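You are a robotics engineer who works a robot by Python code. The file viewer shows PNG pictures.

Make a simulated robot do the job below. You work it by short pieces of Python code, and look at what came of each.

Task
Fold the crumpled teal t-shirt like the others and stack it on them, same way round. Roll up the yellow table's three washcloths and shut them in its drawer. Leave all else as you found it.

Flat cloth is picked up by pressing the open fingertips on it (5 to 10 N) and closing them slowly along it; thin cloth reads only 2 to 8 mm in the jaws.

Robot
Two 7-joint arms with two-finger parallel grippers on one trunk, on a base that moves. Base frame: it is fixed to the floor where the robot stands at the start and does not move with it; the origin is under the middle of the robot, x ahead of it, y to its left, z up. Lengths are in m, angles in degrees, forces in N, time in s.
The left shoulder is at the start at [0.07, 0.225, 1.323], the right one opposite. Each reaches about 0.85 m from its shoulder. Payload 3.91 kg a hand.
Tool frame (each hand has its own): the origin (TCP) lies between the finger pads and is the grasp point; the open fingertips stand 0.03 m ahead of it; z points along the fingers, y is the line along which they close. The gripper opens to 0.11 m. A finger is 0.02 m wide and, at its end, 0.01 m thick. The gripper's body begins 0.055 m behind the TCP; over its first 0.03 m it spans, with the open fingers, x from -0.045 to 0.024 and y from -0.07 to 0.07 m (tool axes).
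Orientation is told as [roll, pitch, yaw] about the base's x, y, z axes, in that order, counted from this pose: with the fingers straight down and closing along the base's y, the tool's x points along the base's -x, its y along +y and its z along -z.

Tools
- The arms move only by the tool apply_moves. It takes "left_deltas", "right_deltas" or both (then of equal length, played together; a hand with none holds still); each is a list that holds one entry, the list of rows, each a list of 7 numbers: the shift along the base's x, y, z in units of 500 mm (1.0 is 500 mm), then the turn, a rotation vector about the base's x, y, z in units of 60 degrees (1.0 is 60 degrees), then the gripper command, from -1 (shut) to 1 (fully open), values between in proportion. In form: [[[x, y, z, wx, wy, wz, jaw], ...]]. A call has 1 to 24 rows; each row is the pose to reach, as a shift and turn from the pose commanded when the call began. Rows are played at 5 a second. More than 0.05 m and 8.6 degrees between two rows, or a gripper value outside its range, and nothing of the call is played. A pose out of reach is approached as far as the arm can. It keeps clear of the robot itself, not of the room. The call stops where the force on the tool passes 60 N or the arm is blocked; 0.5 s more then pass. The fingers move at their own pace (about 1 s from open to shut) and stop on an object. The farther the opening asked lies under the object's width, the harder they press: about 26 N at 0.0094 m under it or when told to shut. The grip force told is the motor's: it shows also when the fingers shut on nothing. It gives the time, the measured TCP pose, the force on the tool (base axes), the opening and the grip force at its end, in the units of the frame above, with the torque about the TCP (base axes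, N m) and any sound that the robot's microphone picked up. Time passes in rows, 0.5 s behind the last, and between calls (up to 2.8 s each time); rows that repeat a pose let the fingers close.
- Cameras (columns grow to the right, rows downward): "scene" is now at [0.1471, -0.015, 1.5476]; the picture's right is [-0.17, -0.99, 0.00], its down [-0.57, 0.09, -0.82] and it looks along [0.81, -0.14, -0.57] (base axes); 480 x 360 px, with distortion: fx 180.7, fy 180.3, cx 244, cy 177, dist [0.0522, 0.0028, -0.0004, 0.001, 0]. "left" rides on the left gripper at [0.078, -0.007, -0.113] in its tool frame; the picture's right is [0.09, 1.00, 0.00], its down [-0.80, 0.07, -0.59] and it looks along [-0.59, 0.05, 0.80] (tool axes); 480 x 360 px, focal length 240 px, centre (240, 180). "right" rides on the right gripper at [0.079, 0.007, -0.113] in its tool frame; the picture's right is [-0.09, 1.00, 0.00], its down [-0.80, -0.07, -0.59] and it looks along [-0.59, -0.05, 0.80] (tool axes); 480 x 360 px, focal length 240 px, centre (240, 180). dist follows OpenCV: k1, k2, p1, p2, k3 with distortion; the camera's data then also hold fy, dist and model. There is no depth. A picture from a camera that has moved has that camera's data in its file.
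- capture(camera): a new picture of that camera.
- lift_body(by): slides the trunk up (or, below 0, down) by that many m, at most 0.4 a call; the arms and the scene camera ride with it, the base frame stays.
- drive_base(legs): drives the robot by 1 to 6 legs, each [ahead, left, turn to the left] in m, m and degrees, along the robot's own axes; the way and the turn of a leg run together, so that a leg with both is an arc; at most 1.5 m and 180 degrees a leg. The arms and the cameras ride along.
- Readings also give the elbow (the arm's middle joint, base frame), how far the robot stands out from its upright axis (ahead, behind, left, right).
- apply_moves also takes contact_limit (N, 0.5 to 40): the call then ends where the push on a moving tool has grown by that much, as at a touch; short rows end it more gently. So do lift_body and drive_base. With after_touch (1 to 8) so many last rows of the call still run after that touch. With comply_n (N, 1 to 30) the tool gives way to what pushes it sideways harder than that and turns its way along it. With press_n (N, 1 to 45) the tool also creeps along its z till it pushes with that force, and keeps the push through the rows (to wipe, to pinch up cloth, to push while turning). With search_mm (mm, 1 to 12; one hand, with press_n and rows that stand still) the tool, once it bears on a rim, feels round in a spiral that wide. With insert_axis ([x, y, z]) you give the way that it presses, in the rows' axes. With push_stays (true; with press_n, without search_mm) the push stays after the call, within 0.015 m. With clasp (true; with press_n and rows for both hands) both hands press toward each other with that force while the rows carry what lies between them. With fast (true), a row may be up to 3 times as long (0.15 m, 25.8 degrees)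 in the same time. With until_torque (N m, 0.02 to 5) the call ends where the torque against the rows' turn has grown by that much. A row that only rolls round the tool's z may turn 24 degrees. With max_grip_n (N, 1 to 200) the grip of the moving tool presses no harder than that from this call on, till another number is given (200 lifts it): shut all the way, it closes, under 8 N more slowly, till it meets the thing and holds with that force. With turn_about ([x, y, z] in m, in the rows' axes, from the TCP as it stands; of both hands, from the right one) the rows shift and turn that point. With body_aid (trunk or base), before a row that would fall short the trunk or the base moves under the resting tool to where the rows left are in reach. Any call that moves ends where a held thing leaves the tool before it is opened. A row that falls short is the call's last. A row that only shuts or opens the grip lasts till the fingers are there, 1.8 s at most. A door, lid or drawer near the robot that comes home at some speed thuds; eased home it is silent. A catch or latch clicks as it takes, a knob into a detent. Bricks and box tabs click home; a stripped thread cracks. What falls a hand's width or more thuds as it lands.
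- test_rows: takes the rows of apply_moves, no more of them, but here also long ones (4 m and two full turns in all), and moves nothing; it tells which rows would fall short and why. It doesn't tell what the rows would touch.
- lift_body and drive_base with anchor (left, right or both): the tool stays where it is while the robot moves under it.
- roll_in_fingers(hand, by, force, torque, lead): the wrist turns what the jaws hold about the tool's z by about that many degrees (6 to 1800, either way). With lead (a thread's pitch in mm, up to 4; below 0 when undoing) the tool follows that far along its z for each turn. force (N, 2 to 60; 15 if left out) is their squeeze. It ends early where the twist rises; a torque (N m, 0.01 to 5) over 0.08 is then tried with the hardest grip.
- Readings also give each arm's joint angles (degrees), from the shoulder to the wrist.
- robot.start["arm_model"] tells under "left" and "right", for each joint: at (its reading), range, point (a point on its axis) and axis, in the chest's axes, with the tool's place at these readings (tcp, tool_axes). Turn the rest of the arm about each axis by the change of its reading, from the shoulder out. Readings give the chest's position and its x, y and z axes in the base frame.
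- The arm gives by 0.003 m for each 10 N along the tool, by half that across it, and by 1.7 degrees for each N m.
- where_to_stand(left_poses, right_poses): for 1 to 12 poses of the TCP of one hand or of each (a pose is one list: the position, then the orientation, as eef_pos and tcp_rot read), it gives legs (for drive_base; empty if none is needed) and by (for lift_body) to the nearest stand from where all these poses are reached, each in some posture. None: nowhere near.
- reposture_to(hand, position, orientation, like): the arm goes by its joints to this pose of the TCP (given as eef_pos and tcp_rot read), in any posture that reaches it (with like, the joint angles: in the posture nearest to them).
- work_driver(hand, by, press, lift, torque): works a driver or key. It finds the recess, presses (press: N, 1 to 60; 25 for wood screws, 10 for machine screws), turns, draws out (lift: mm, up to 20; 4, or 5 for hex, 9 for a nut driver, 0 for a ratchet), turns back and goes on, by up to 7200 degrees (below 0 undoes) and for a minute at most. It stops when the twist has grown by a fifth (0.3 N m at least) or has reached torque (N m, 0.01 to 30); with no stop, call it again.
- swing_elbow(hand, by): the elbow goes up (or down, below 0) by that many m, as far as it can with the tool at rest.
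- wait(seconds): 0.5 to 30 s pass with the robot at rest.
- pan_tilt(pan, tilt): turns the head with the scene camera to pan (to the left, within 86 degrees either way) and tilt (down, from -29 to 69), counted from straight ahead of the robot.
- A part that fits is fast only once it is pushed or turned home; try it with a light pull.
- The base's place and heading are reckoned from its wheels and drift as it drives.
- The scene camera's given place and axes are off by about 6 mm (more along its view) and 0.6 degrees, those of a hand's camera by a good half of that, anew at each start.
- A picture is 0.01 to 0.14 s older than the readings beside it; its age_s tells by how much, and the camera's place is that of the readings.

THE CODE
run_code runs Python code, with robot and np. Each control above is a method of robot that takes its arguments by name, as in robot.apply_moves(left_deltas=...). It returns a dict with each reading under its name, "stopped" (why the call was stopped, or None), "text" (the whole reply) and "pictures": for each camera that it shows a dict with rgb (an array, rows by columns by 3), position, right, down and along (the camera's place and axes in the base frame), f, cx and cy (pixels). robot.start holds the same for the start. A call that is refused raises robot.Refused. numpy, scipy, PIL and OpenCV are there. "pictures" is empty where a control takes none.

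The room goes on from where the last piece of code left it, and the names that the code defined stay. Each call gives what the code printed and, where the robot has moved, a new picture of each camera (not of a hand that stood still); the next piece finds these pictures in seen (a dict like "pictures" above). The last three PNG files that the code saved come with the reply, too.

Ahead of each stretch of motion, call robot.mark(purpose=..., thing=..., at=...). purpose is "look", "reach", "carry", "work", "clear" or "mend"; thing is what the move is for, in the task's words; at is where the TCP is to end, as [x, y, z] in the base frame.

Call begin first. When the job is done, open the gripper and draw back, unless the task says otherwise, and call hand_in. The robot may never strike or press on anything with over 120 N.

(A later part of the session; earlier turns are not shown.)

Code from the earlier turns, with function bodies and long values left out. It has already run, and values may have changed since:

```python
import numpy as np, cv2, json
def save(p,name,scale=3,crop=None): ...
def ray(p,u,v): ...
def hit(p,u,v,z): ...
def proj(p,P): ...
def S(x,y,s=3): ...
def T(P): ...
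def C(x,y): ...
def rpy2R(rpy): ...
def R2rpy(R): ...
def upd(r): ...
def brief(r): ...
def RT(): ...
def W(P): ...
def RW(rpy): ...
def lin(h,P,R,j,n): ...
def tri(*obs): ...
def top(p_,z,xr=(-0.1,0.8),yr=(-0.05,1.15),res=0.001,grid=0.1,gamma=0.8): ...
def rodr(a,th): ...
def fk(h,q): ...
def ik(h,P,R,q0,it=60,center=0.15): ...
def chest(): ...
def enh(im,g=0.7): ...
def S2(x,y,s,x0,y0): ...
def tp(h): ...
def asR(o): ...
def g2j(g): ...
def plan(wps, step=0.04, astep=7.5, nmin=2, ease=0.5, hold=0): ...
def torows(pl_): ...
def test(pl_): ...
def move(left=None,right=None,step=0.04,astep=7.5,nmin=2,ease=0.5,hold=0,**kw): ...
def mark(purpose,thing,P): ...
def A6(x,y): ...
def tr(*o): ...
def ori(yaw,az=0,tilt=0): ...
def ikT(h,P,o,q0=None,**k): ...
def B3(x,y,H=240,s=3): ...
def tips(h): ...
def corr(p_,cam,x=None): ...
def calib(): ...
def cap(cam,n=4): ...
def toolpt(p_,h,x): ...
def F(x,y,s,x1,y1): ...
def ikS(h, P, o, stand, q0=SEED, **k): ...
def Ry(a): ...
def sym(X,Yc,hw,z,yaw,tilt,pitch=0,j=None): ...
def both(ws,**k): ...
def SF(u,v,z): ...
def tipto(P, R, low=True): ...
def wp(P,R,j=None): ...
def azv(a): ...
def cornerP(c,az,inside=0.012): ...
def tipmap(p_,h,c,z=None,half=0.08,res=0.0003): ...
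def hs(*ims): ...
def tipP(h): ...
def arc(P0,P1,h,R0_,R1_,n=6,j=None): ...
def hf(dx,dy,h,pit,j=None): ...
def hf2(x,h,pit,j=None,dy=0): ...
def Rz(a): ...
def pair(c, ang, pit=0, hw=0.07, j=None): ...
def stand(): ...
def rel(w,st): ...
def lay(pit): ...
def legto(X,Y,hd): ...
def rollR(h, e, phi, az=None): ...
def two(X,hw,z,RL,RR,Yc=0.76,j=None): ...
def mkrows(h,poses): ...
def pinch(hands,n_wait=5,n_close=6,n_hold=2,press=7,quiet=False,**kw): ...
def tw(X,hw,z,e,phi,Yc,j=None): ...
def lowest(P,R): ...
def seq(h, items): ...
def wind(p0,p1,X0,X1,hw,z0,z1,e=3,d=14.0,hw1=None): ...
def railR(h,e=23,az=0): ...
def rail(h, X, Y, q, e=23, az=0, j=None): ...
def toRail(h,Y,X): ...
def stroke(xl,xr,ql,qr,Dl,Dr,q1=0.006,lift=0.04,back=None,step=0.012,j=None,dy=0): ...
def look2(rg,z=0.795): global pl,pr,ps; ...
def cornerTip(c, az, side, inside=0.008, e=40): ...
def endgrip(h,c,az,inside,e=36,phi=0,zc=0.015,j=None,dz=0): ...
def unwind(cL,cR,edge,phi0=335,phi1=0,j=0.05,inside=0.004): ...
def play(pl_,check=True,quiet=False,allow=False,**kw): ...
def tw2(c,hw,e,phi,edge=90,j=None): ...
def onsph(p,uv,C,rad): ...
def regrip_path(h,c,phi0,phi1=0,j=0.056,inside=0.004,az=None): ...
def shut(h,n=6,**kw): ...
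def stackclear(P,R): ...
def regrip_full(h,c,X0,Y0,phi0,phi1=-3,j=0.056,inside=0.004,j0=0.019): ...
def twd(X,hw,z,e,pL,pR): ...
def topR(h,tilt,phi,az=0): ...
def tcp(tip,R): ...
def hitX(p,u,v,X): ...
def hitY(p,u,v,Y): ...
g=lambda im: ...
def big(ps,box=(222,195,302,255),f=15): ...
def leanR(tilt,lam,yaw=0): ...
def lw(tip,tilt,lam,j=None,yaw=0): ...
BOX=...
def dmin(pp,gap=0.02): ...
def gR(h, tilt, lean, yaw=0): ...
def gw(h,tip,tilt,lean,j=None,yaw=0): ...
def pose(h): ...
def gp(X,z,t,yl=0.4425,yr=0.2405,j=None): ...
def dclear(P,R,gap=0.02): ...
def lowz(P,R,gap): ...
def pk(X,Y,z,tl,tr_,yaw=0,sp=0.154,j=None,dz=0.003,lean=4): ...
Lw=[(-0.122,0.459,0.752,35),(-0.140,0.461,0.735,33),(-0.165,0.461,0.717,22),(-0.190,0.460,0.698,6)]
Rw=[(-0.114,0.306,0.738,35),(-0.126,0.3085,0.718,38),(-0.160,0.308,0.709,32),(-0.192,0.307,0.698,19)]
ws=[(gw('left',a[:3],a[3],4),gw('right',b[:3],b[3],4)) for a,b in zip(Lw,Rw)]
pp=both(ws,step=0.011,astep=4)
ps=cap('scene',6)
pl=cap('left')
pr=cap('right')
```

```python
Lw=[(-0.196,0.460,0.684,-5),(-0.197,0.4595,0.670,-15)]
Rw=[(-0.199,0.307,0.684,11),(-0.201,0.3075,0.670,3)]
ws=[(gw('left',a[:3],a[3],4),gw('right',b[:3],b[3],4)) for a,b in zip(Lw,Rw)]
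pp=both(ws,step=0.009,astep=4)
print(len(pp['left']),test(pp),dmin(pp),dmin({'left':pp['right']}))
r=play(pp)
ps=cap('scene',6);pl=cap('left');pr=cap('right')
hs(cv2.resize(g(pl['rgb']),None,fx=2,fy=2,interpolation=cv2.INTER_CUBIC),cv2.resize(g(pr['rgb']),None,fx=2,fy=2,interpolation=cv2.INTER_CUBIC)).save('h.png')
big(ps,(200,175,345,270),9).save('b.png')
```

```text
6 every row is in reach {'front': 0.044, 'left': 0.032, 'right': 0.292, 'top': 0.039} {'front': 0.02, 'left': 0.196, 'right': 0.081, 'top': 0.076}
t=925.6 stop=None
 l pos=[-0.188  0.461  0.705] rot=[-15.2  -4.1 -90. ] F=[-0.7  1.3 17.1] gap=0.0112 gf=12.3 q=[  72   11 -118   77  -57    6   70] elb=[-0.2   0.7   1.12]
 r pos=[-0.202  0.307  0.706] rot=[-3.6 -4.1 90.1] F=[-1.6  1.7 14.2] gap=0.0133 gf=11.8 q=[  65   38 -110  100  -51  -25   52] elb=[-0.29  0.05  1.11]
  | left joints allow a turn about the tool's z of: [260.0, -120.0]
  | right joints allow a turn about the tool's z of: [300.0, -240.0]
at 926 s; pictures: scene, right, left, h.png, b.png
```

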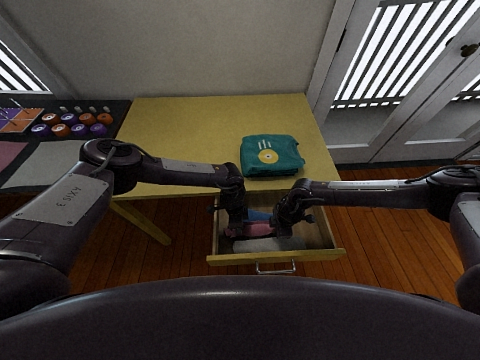

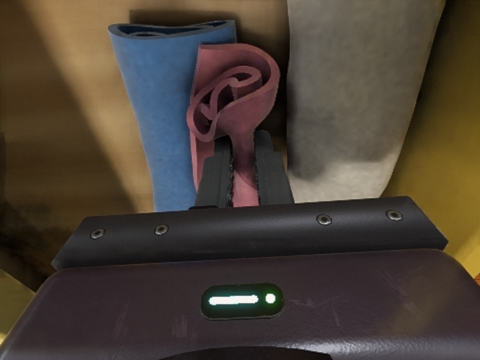

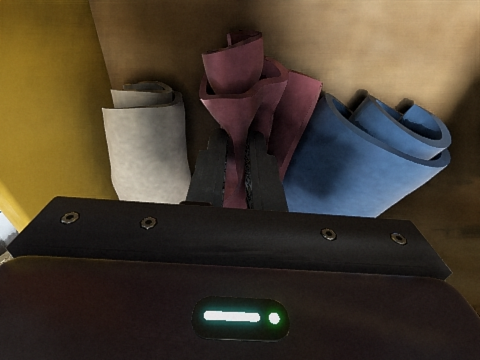

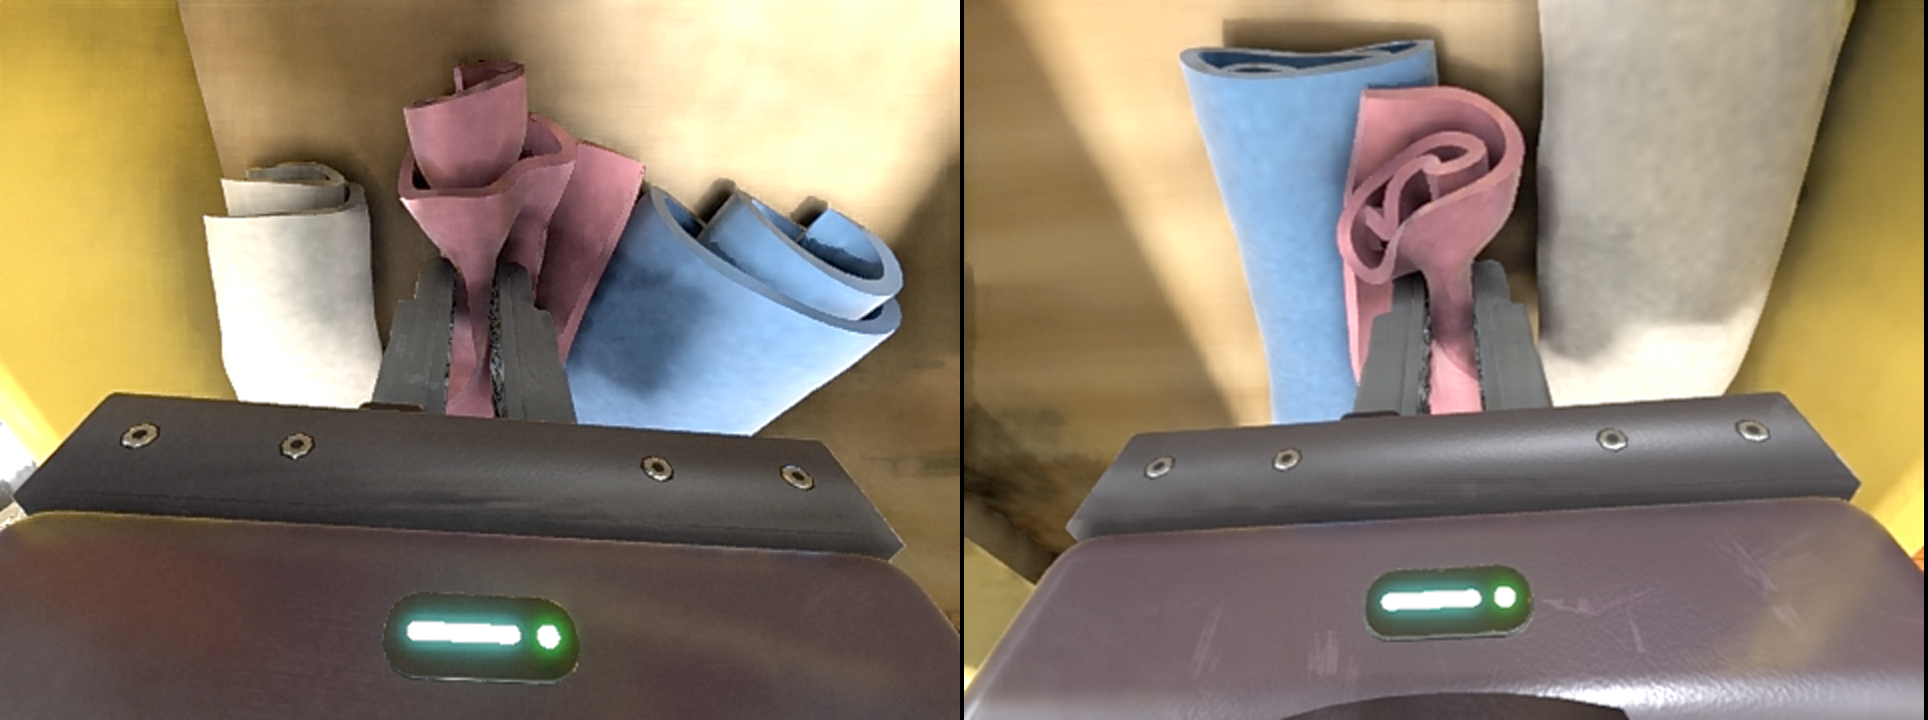

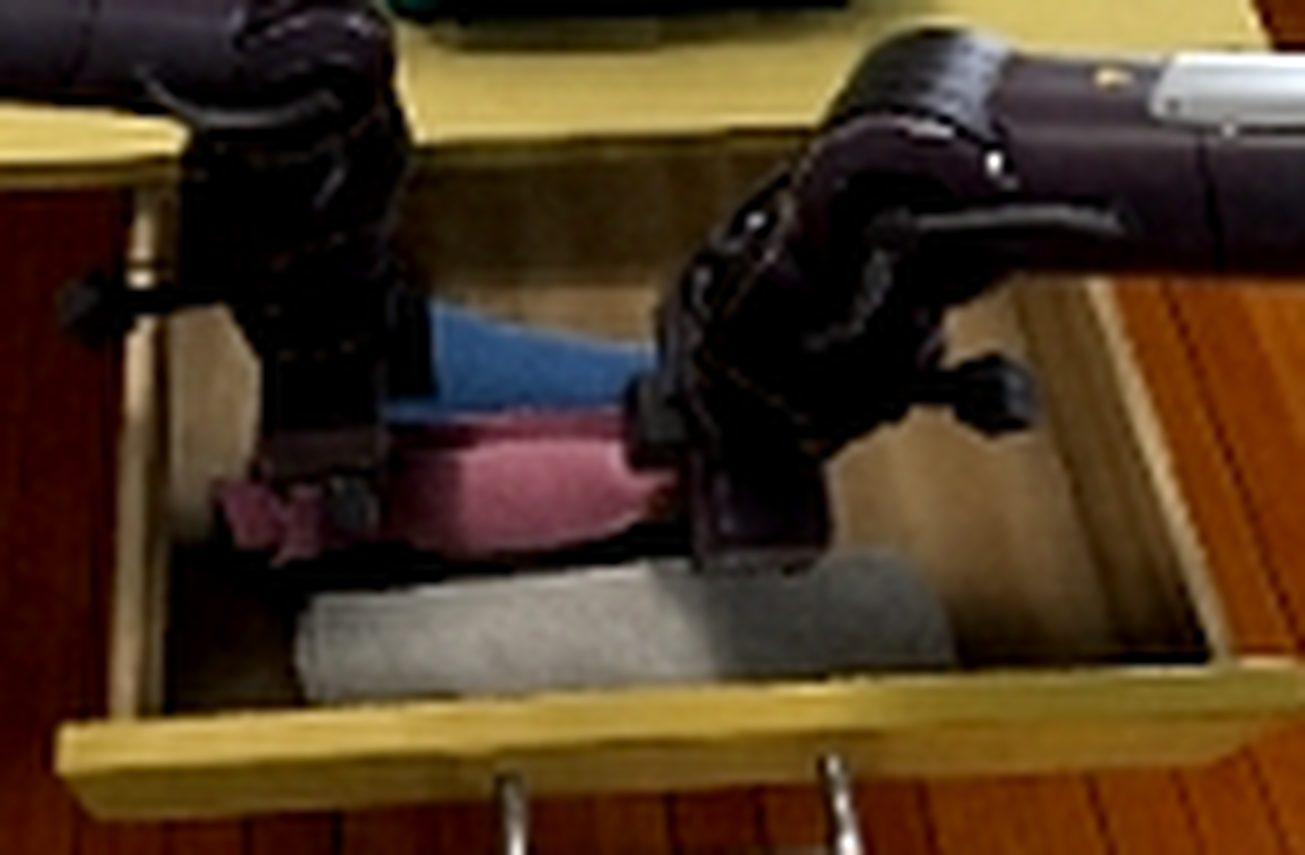

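```python
mark('clear','pink washcloth',(-0.20,0.38,0.80))
def lr(a,b,j=None): return (gw('left',a[:3],a[3],4,j),gw('right',b[:3],b[3],4,j))
pp=both([lr((-0.190,0.459,0.679,-22),(-0.200,0.3075,0.677,0))],step=0.006,astep=3,nmin=3)
p2=plan({'left':[(pp['left'][-1][0],pp['left'][-1][1],None)],'right':[(pp['right'][-1][0],pp['right'][-1][1],None)]})
print(dmin(pp),dmin({'left':pp['right']}))
for i in range(1,7):
    s=min(1,i/4);w=lr((-0.190-0.001*s,0.459,0.679+0.006*s,-22+2*s),(-0.200,0.3075,0.677+0.005*s,0),g2j(0.02+0.034*s))
    pp['left'].append(w[0]);pp['right'].append(w[1])
print(dmin(pp,0.054),dmin({'left':pp['right']},0.054))
r=play(pp,max_grip_n=14)
pl=cap('left');pr=cap('right')
hs(cv2.resize(g(pl['rgb']),None,fx=2,fy=2,interpolation=cv2.INTER_CUBIC),cv2.resize(g(pr['rgb']),None,fx=2,fy=2,interpolation=cv2.INTER_CUBIC)).save('h.png')
```

```text
{'front': 0.073, 'left': 0.035, 'right': 0.291, 'top': 0.021} {'front': 0.032, 'left': 0.196, 'right': 0.085, 'top': 0.07}
{'front': 0.068, 'left': 0.035, 'right': 0.291, 'top': 0.021} {'front': 0.032, 'left': 0.196, 'right': 0.085, 'top': 0.07}
t=927.7 stop=None
 l pos=[-0.182  0.462  0.707] rot=[-19.8  -3.9 -90.2] F=[0.1 2.4 1.7] gap=0.0537 gf=0.0 q=[  72    9 -118   71  -60   12   66] elb=[-0.2   0.69  1.12]
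 r pos=[-0.202  0.304  0.708] rot=[ 0.7 -4.  90.1] F=[-2.   1.7  2.9] gap=0.0541 gf=0.0 q=[  66   37 -109   97  -55  -20   53] elb=[-0.29  0.05  1.11]
  | left joints allow a turn about the tool's z of: [260.0, -120.0]
  | right joints allow a turn about the tool's z of: [130.0, -240.0]
at 928 s; pictures: scene, right, left, h.png
```

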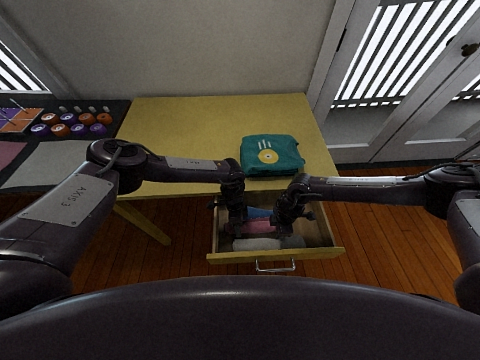

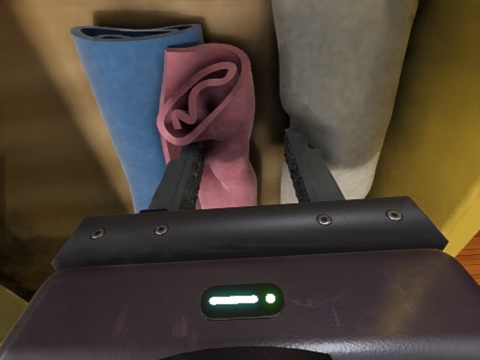

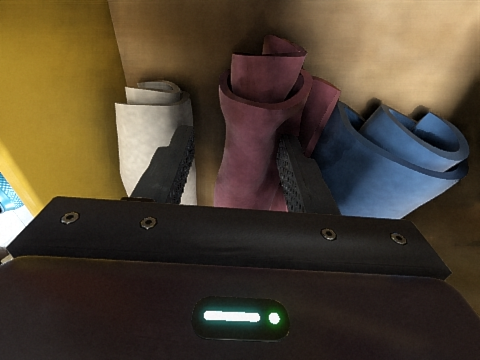

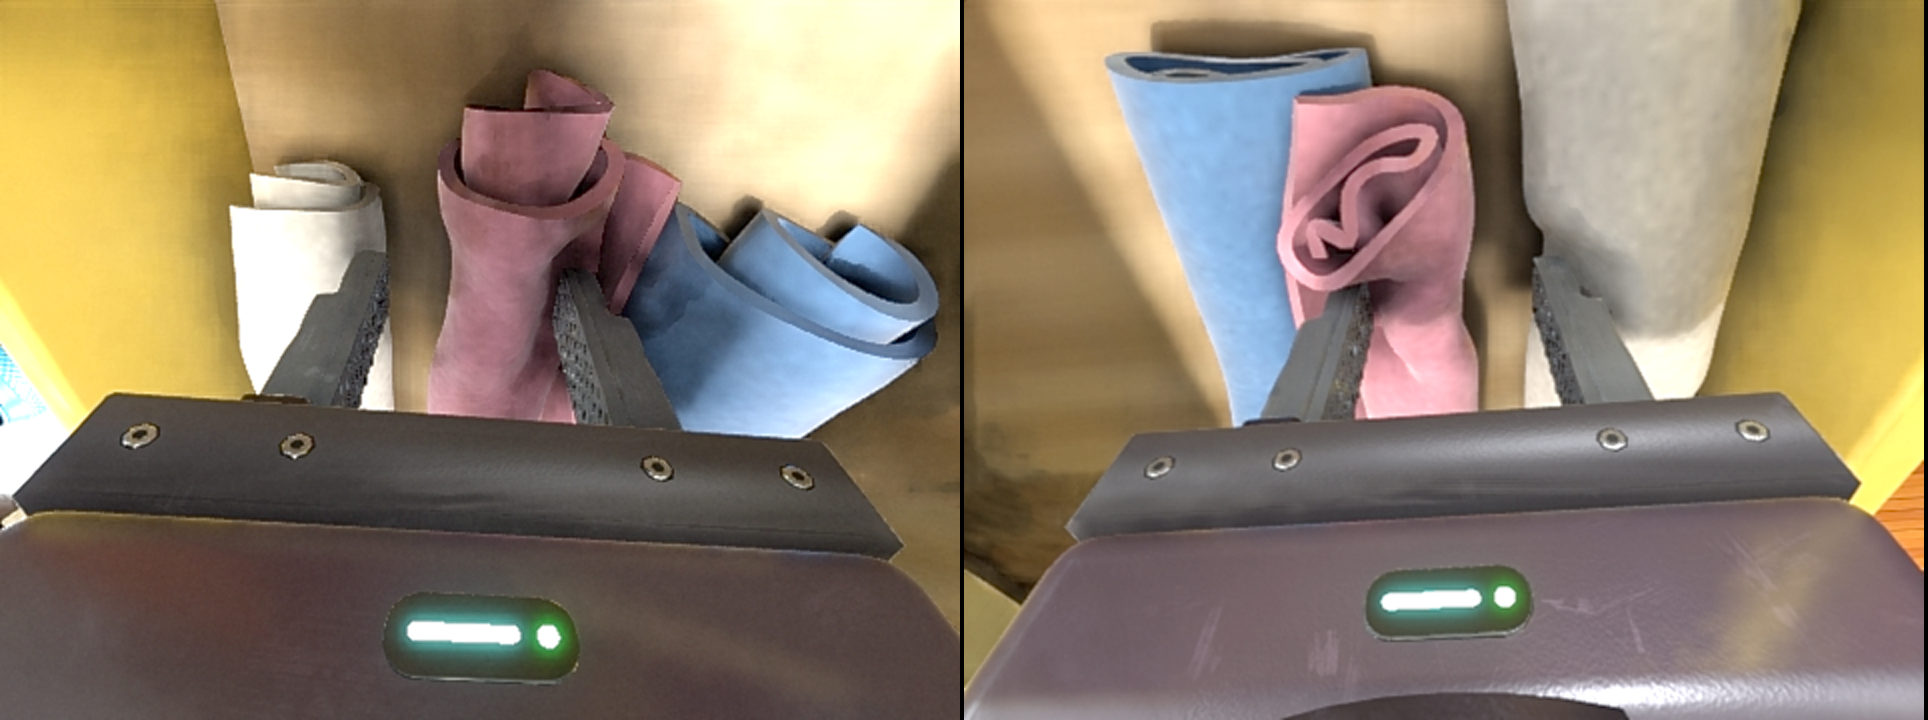

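```python
pp=both([lr((-0.186,0.459,0.697,-16),(-0.194,0.3075,0.694,0),g2j(0.066)),lr((-0.183,0.462,0.72,-9),(-0.189,0.303,0.72,2),g2j(0.078)),lr((-0.19,0.48,0.78,0),(-0.20,0.28,0.78,5),g2j(0.078))],step=0.012,astep=4)
print(len(pp['left']),dmin(pp,0.078),dmin({'left':pp['right']},0.078))
r=play(pp)
ps=cap('scene',6);pl=cap('left',6);pr=cap('right',6)
hs(cv2.resize(g(pl['rgb']),None,fx=2,fy=2,interpolation=cv2.INTER_CUBIC),cv2.resize(g(pr['rgb']),None,fx=2,fy=2,interpolation=cv2.INTER_CUBIC)).save('h.png')
big(ps,(200,175,345,270),9).save('b.png')
```

```text
10 {'front': 0.062, 'left': 0.046, 'right': 0.291, 'top': 0.026} {'front': 0.041, 'left': 0.199, 'right': 0.089, 'top': 0.063}
t=930.8 stop=None
 l pos=[-0.19   0.484  0.809] rot=[ -0.1  -3.9 -89.8] F=[ 0.9  0.6 -0.8] gap=0.0792 gf=0.1 q=[  86   23 -115  107  -62  -11   85] elb=[-0.2   0.76  1.19]
 r pos=[-0.201  0.279  0.807] rot=[-5.  -3.9 90. ] F=[-0.4 -1.6  1.6] gap=0.0762 gf=0.1 q=[  76   49 -105  117  -64  -23   60] elb=[-0.32  0.    1.16]
  | left joints allow a turn about the tool's z of: [270.0, -90.0]
  | right joints allow a turn about the tool's z of: [110.0, -240.0]
at 931 s; pictures: scene, right, left, h.png, b.png
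```

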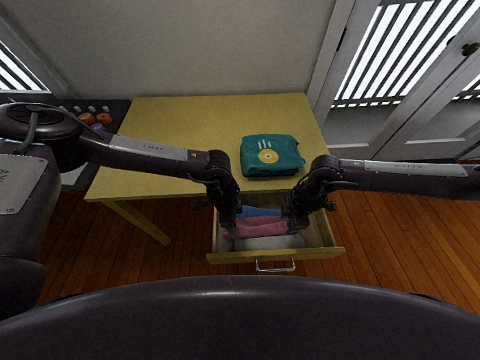

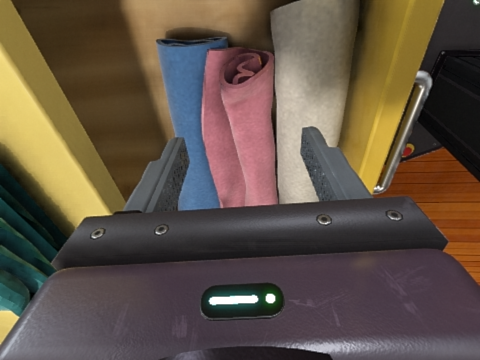

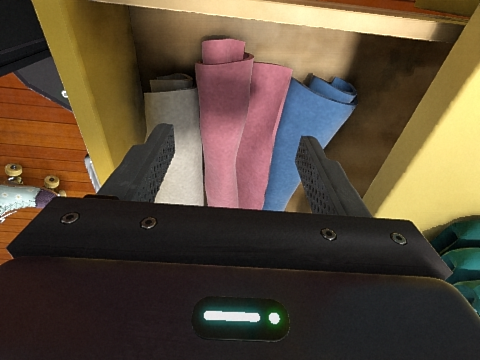

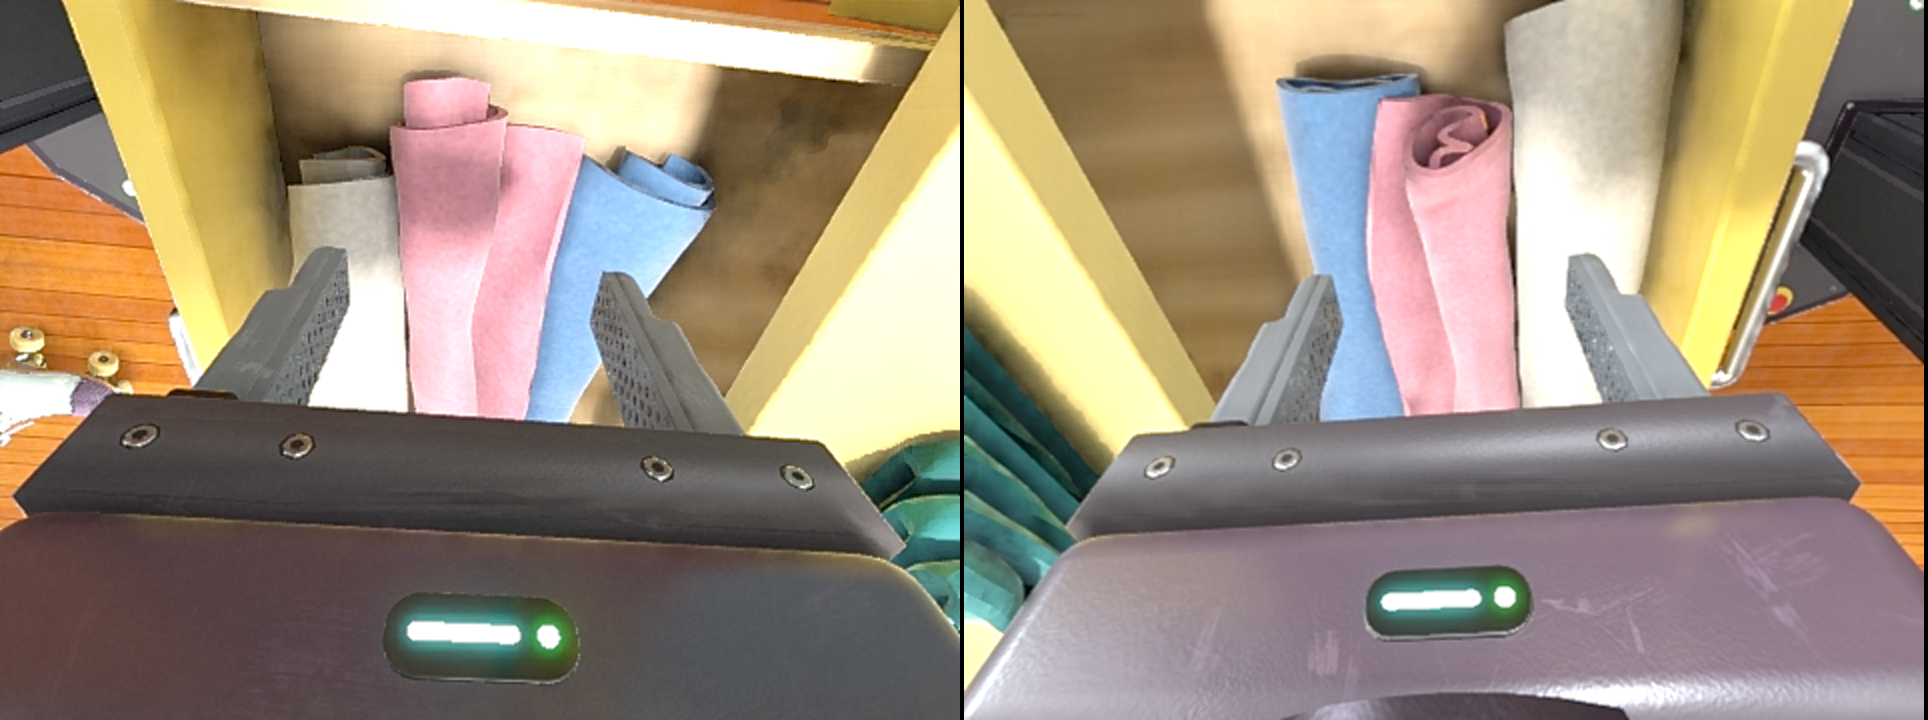

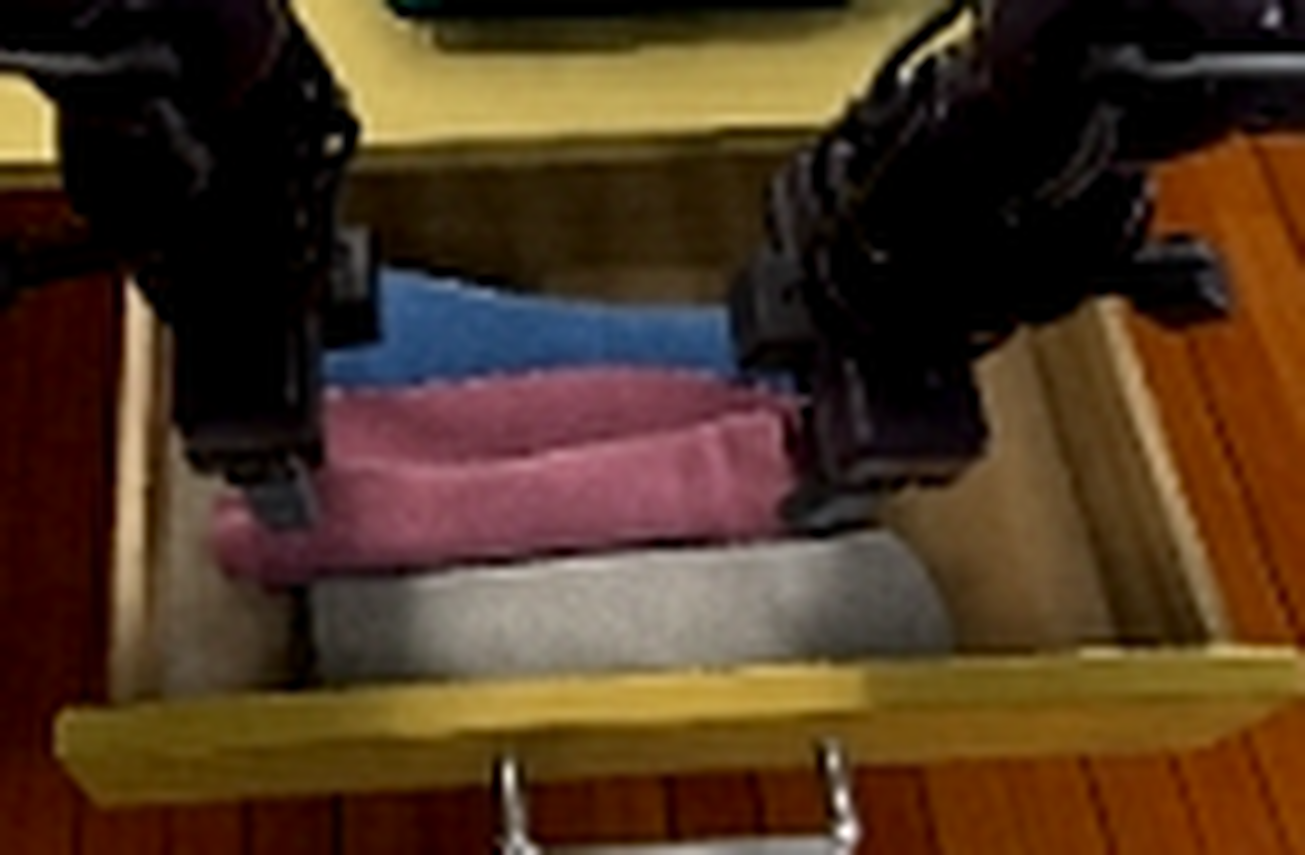

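```python
a=top(pl,0.685,(-0.32,-0.06),(0.33,0.57),0.0004,0.02);b=top(pr,0.685,(-0.32,-0.06),(0.18,0.42),0.0004,0.02);c=top(ps,0.685,(-0.32,-0.06),(0.18,0.57),0.0006,0.02,0.6)
hs(a,b,c).save('m.png')
hs(cv2.resize(g(pr['rgb'][30:110,190:290]),None,fx=10,fy=10,interpolation=cv2.INTER_LANCZOS4),top(ps,0.752,(-0.38,-0.02),(0.05,0.62),0.0006,0.02,0.6)).save('z.png')
```

```text
at 931 s; pictures: m.png, z.png
```

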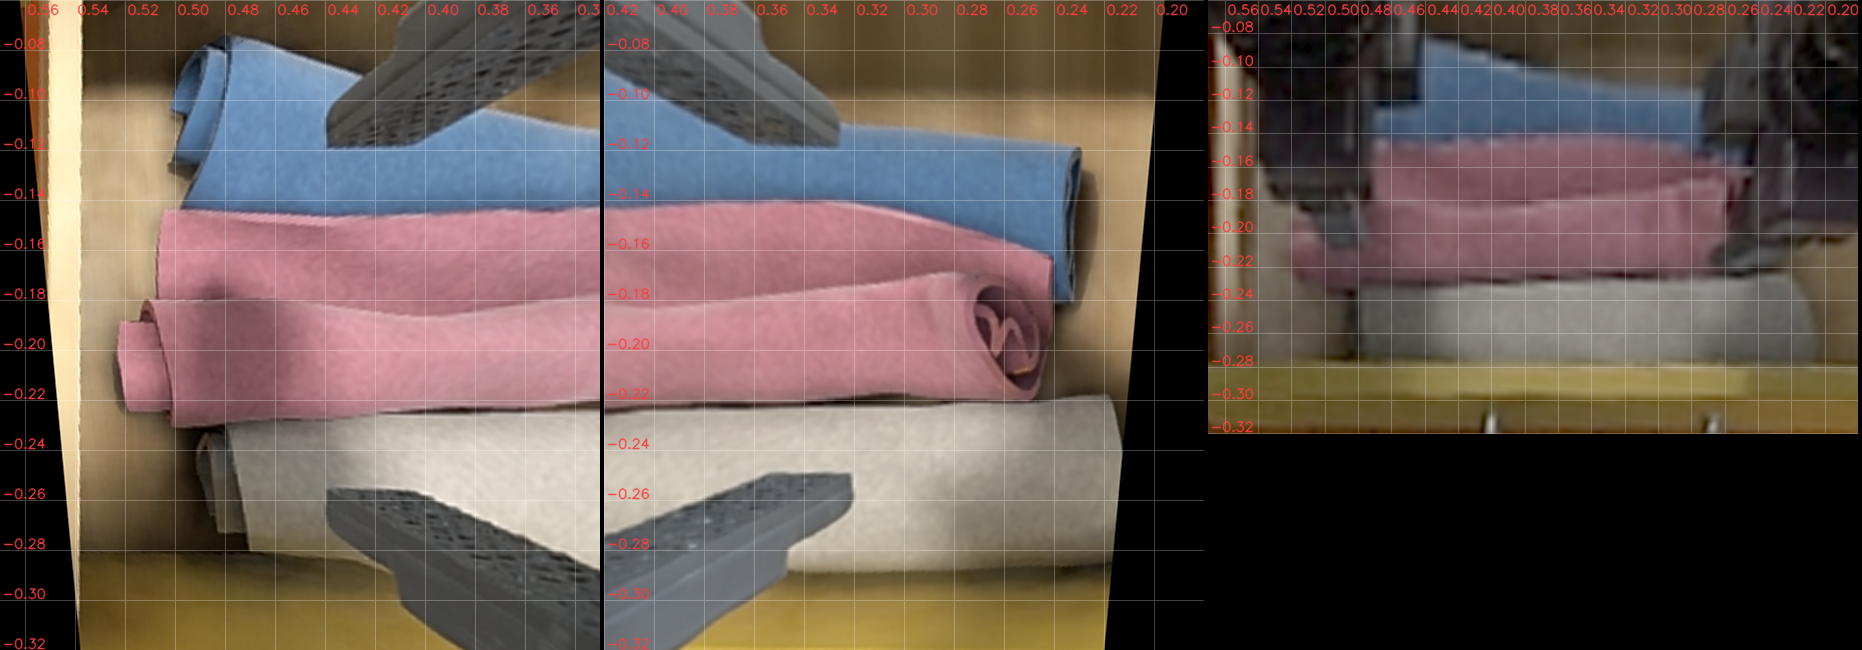

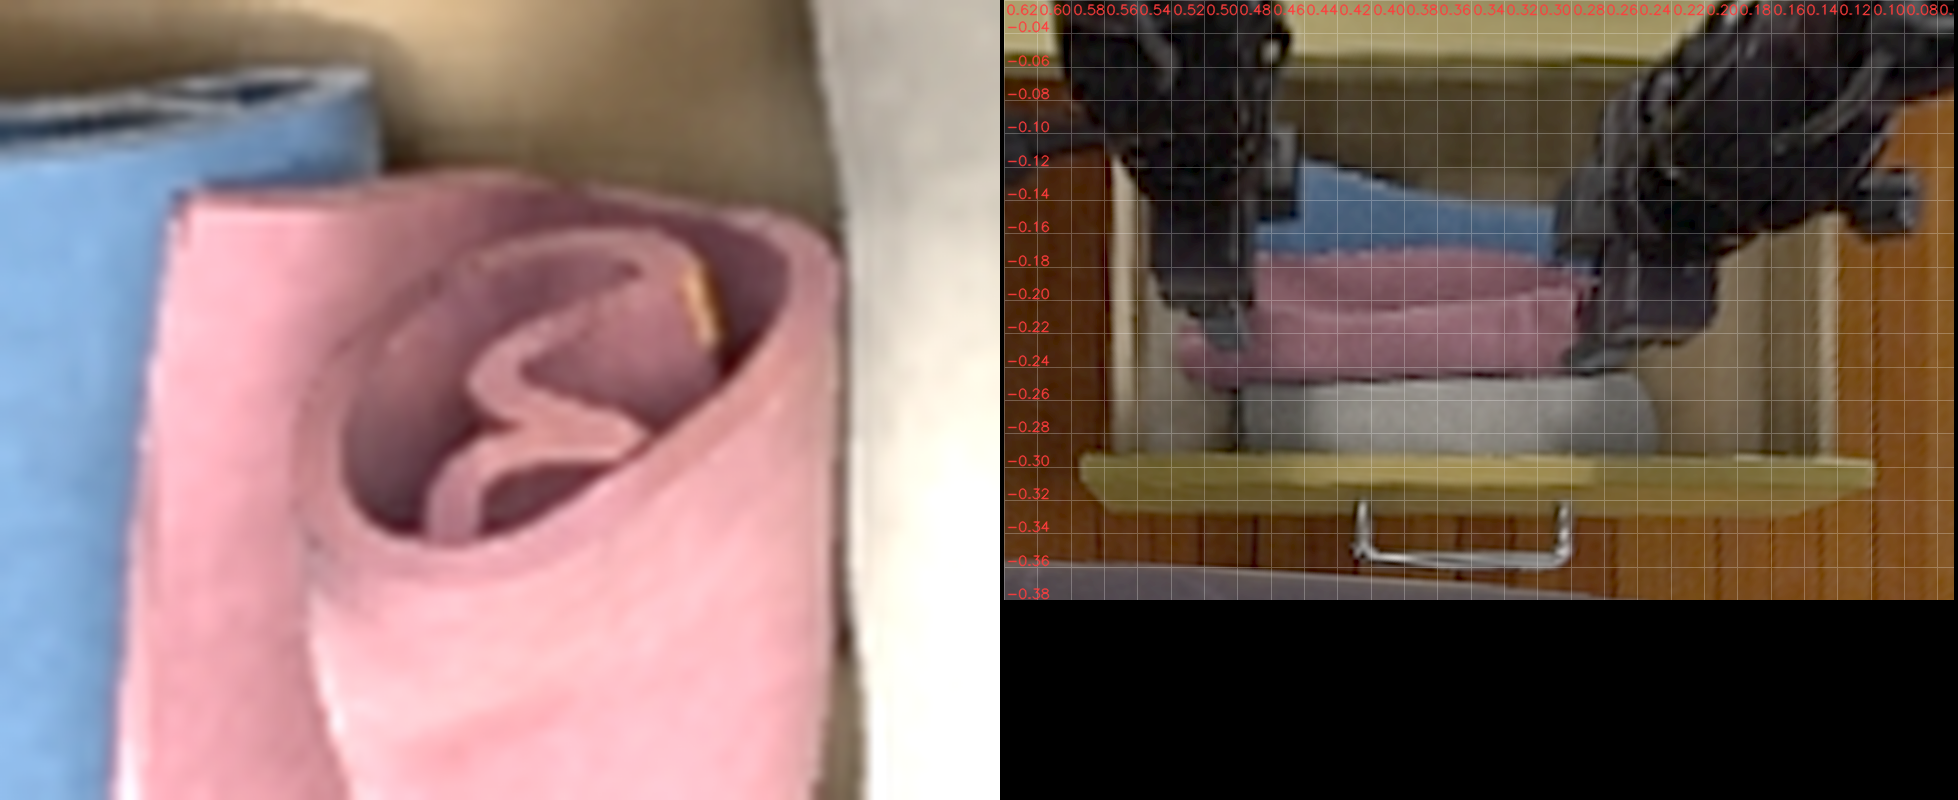

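```python
BOX['front']=((-0.315,0.09,0.645),(-0.292,0.575,0.753))
pr0,pl0=pr,pl
mark('mend','pink washcloth',(-0.2,0.385,0.70))
j=g2j(0.058)
pp=both([lr((-0.2,0.465,0.74,12),(-0.2,0.30,0.74,14),j),lr((-0.201,0.461,0.716,17),(-0.198,0.312,0.716,17),j)],step=0.016,astep=4)
print(len(pp['left']),dmin(pp,0.058),dmin({'left':pp['right']},0.058))
r=play(pp,max_grip_n=14)
pl=cap('left',6);pr=cap('right',6)
hs(cv2.resize(g(pl['rgb']),None,fx=2,fy=2,interpolation=cv2.INTER_CUBIC),cv2.resize(g(pr['rgb']),None,fx=2,fy=2,interpolation=cv2.INTER_CUBIC)).save('h.png')
hs(tipmap(pl,'left',(-0.2,0.46),0.685,0.08),tipmap(pr,'right',(-0.2,0.31),0.685,0.08)).save('m.png')
```

```text
6 {'front': 0.025, 'left': 0.061, 'right': 0.296, 'top': 0.084} {'front': 0.026, 'left': 0.194, 'right': 0.111, 'top': 0.093}
t=933.3 stop=None
 l pos=[-0.209  0.462  0.745] rot=[ 16.9  -4.  -90.1] F=[ 1.8  0.5 -0.2] gap=0.0592 gf=0.0 q=[  77   14 -123  106  -54  -38   90] elb=[-0.19  0.72  1.15]
 r pos=[-0.208  0.31   0.745] rot=[-17.1  -4.   89.9] F=[ 1.1  1.1 -0.6] gap=0.0581 gf=0.0 q=[  67   44 -113  114  -44  -43   53] elb=[-0.31  0.02  1.13]
  | left joints allow a turn about the tool's z of: [280.0, -290.0]
  | right joints allow a turn about the tool's z of: [290.0, -240.0]
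at 933 s; pictures: scene, right, left, h.png, m.png
```

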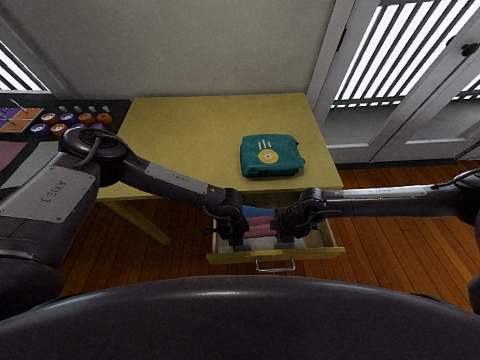

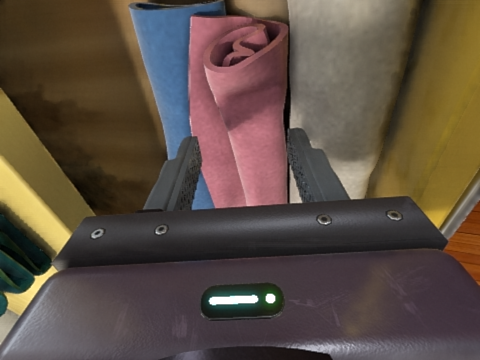

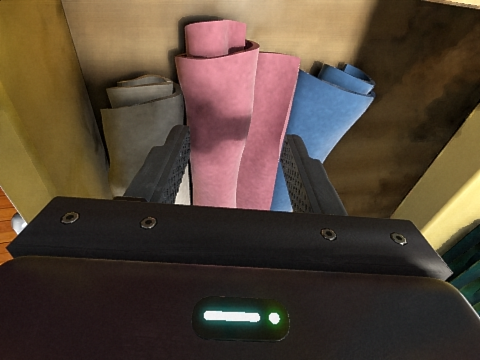

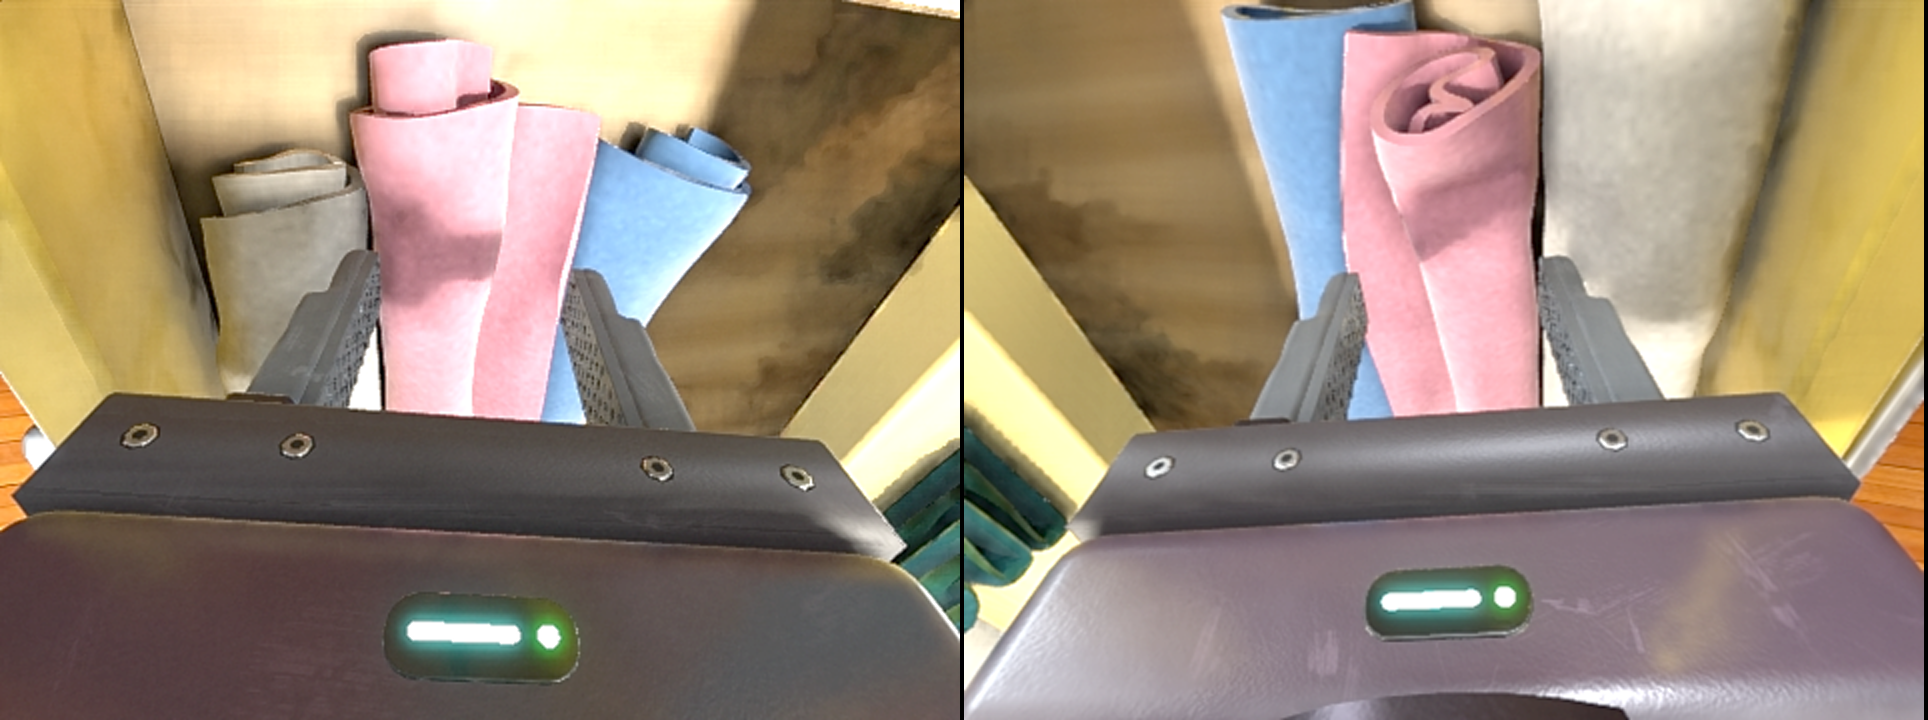

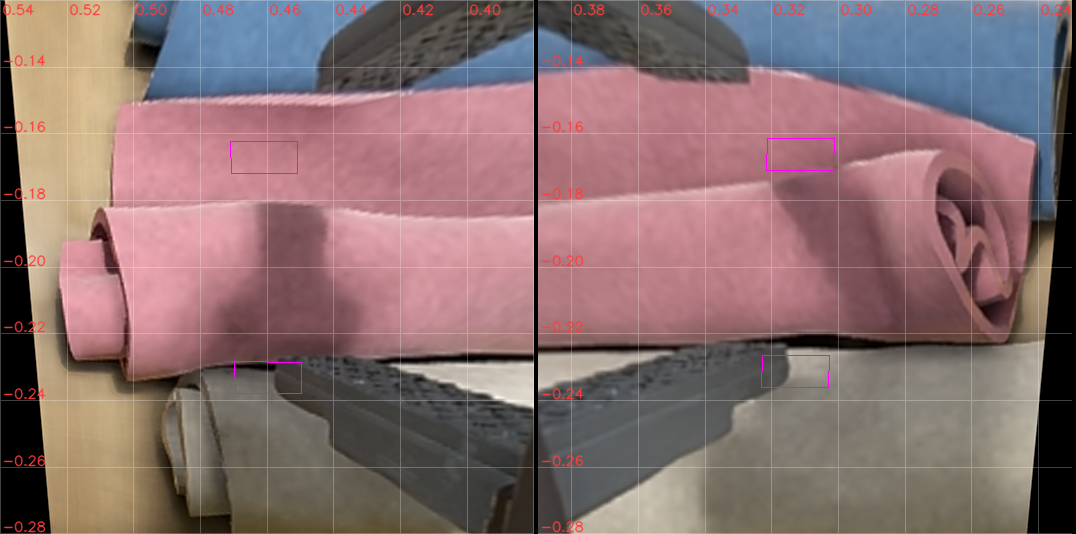

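```python
for n,a,b in[('R flap corner',(pr0,(208,50)),(pr,(191.5,16.5))),('R top',(pr0,(235,86.5)),(pr,(226,71.5))),('R near',(pr0,(273,54)),(pr,(287.5,25))),('R blue corner',(pr0,(157,40)),(pr,(130,5.5))),('L near top',(pl0,(196,63)),(pl,(176,57))),('L far top',(pl0,(254,56)),(pl,(259,46))),('L flap corner',(pl0,(292,69)),(pl,(300,57.5))),('L grey corner',(pl0,(144.5,93)),(pl,(101,109))),('L blue',(pl0,(357,104)),(pl,(375,95)))]:
    X,e=tri(a,b);print(n,np.round(T(X),3),e)
```

```text
R flap corner [-0.164  0.241  0.686] [0.0, 0.0]
R top [-0.185  0.271  0.695] [0.0001, 0.0001]
R near [-0.22   0.252  0.67 ] [0.0002, 0.0002]
R blue corner [-0.118  0.231  0.68 ] [0.0007, 0.0007]
L near top [-0.232  0.497  0.668] [0.0002, 0.0002]
L far top [-0.179  0.509  0.675] [0.0009, 0.0009]
L flap corner [-0.14   0.499  0.665] [0.0001, 0.0001]
L grey corner [-0.282  0.467  0.678] [0.0001, 0.0001]
L blue [-0.075  0.479  0.687] [0.0003, 0.0003]
at 933 s; pictures: none, as the robot has not moved
```

```python
def closing(a0,a1,b0,b1,g0,n=9,hold=3):
    rows={'left':[],'right':[]}
    for i in range(1,n+hold+1):
        s=min(1,i/n);u=np.clip((i-2)/n,0,1);j=g2j(g0+(0.016-g0)*s) if i<n else -1
        w=lr(np.array(a0)*(1-u)+np.array(a1)*u,np.array(b0)*(1-u)+np.array(b1)*u,j);rows['left'].append(w[0]);rows['right'].append(w[1])
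    return rows
def look():
    global ps,pl,pr
    pl=cap('left',5);pr=cap('right',5);ps=cap('scene',5)
    hs(cv2.resize(g(pl['rgb']),None,fx=2,fy=2,interpolation=cv2.INTER_CUBIC),cv2.resize(g(pr['rgb']),None,fx=2,fy=2,interpolation=cv2.INTER_CUBIC)).save('h.png')
    big(ps,(200,175,345,270),7).save('b.png')
a0=(-0.2015,0.477,0.672,17);b0=(-0.1945,0.314,0.673,17)
pp=both([lr((-0.204,0.474,0.696,17),(-0.197,0.313,0.696,17),g2j(0.054)),lr(a0,b0,g2j(0.053))],step=0.012,astep=4)
print(dmin(pp,0.054),dmin({'left':pp['right']},0.054))
r=play(pp,max_grip_n=14)
if max(r['left_contact_force'][2],r['right_contact_force'][2])<7:
    r=play(closing(a0,(-0.2005,0.477,0.668,17),b0,(-0.1945,0.314,0.670,17),0.053),max_grip_n=14)
look()
```

```text
{'front': 0.002, 'left': 0.034, 'right': 0.3, 'top': 0.099} {'front': 0.009, 'left': 0.189, 'right': 0.085, 'top': 0.092}
t=935.0 stop=None
 l pos=[-0.212  0.478  0.705] rot=[ 16.5  -4.2 -90. ] F=[ 0.3 -1.  13.8] gap=0.0524 gf=0.0 q=[  73   16 -127  102  -45  -40   83] elb=[-0.2   0.73  1.13]
 r pos=[-0.204  0.313  0.703] rot=[-16.8  -4.   89.9] F=[-1.6  1.8  3.3] gap=0.0520 gf=0.1 q=[  63   41 -115  106  -36  -42   47] elb=[-0.31  0.04  1.11]
  | left joints allow a turn about the tool's z of: [270.0, -270.0]
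  | right joints allow a turn about the tool's z of: [280.0, -240.0]
at 935 s; pictures: scene, right, left, h.png, b.png
```

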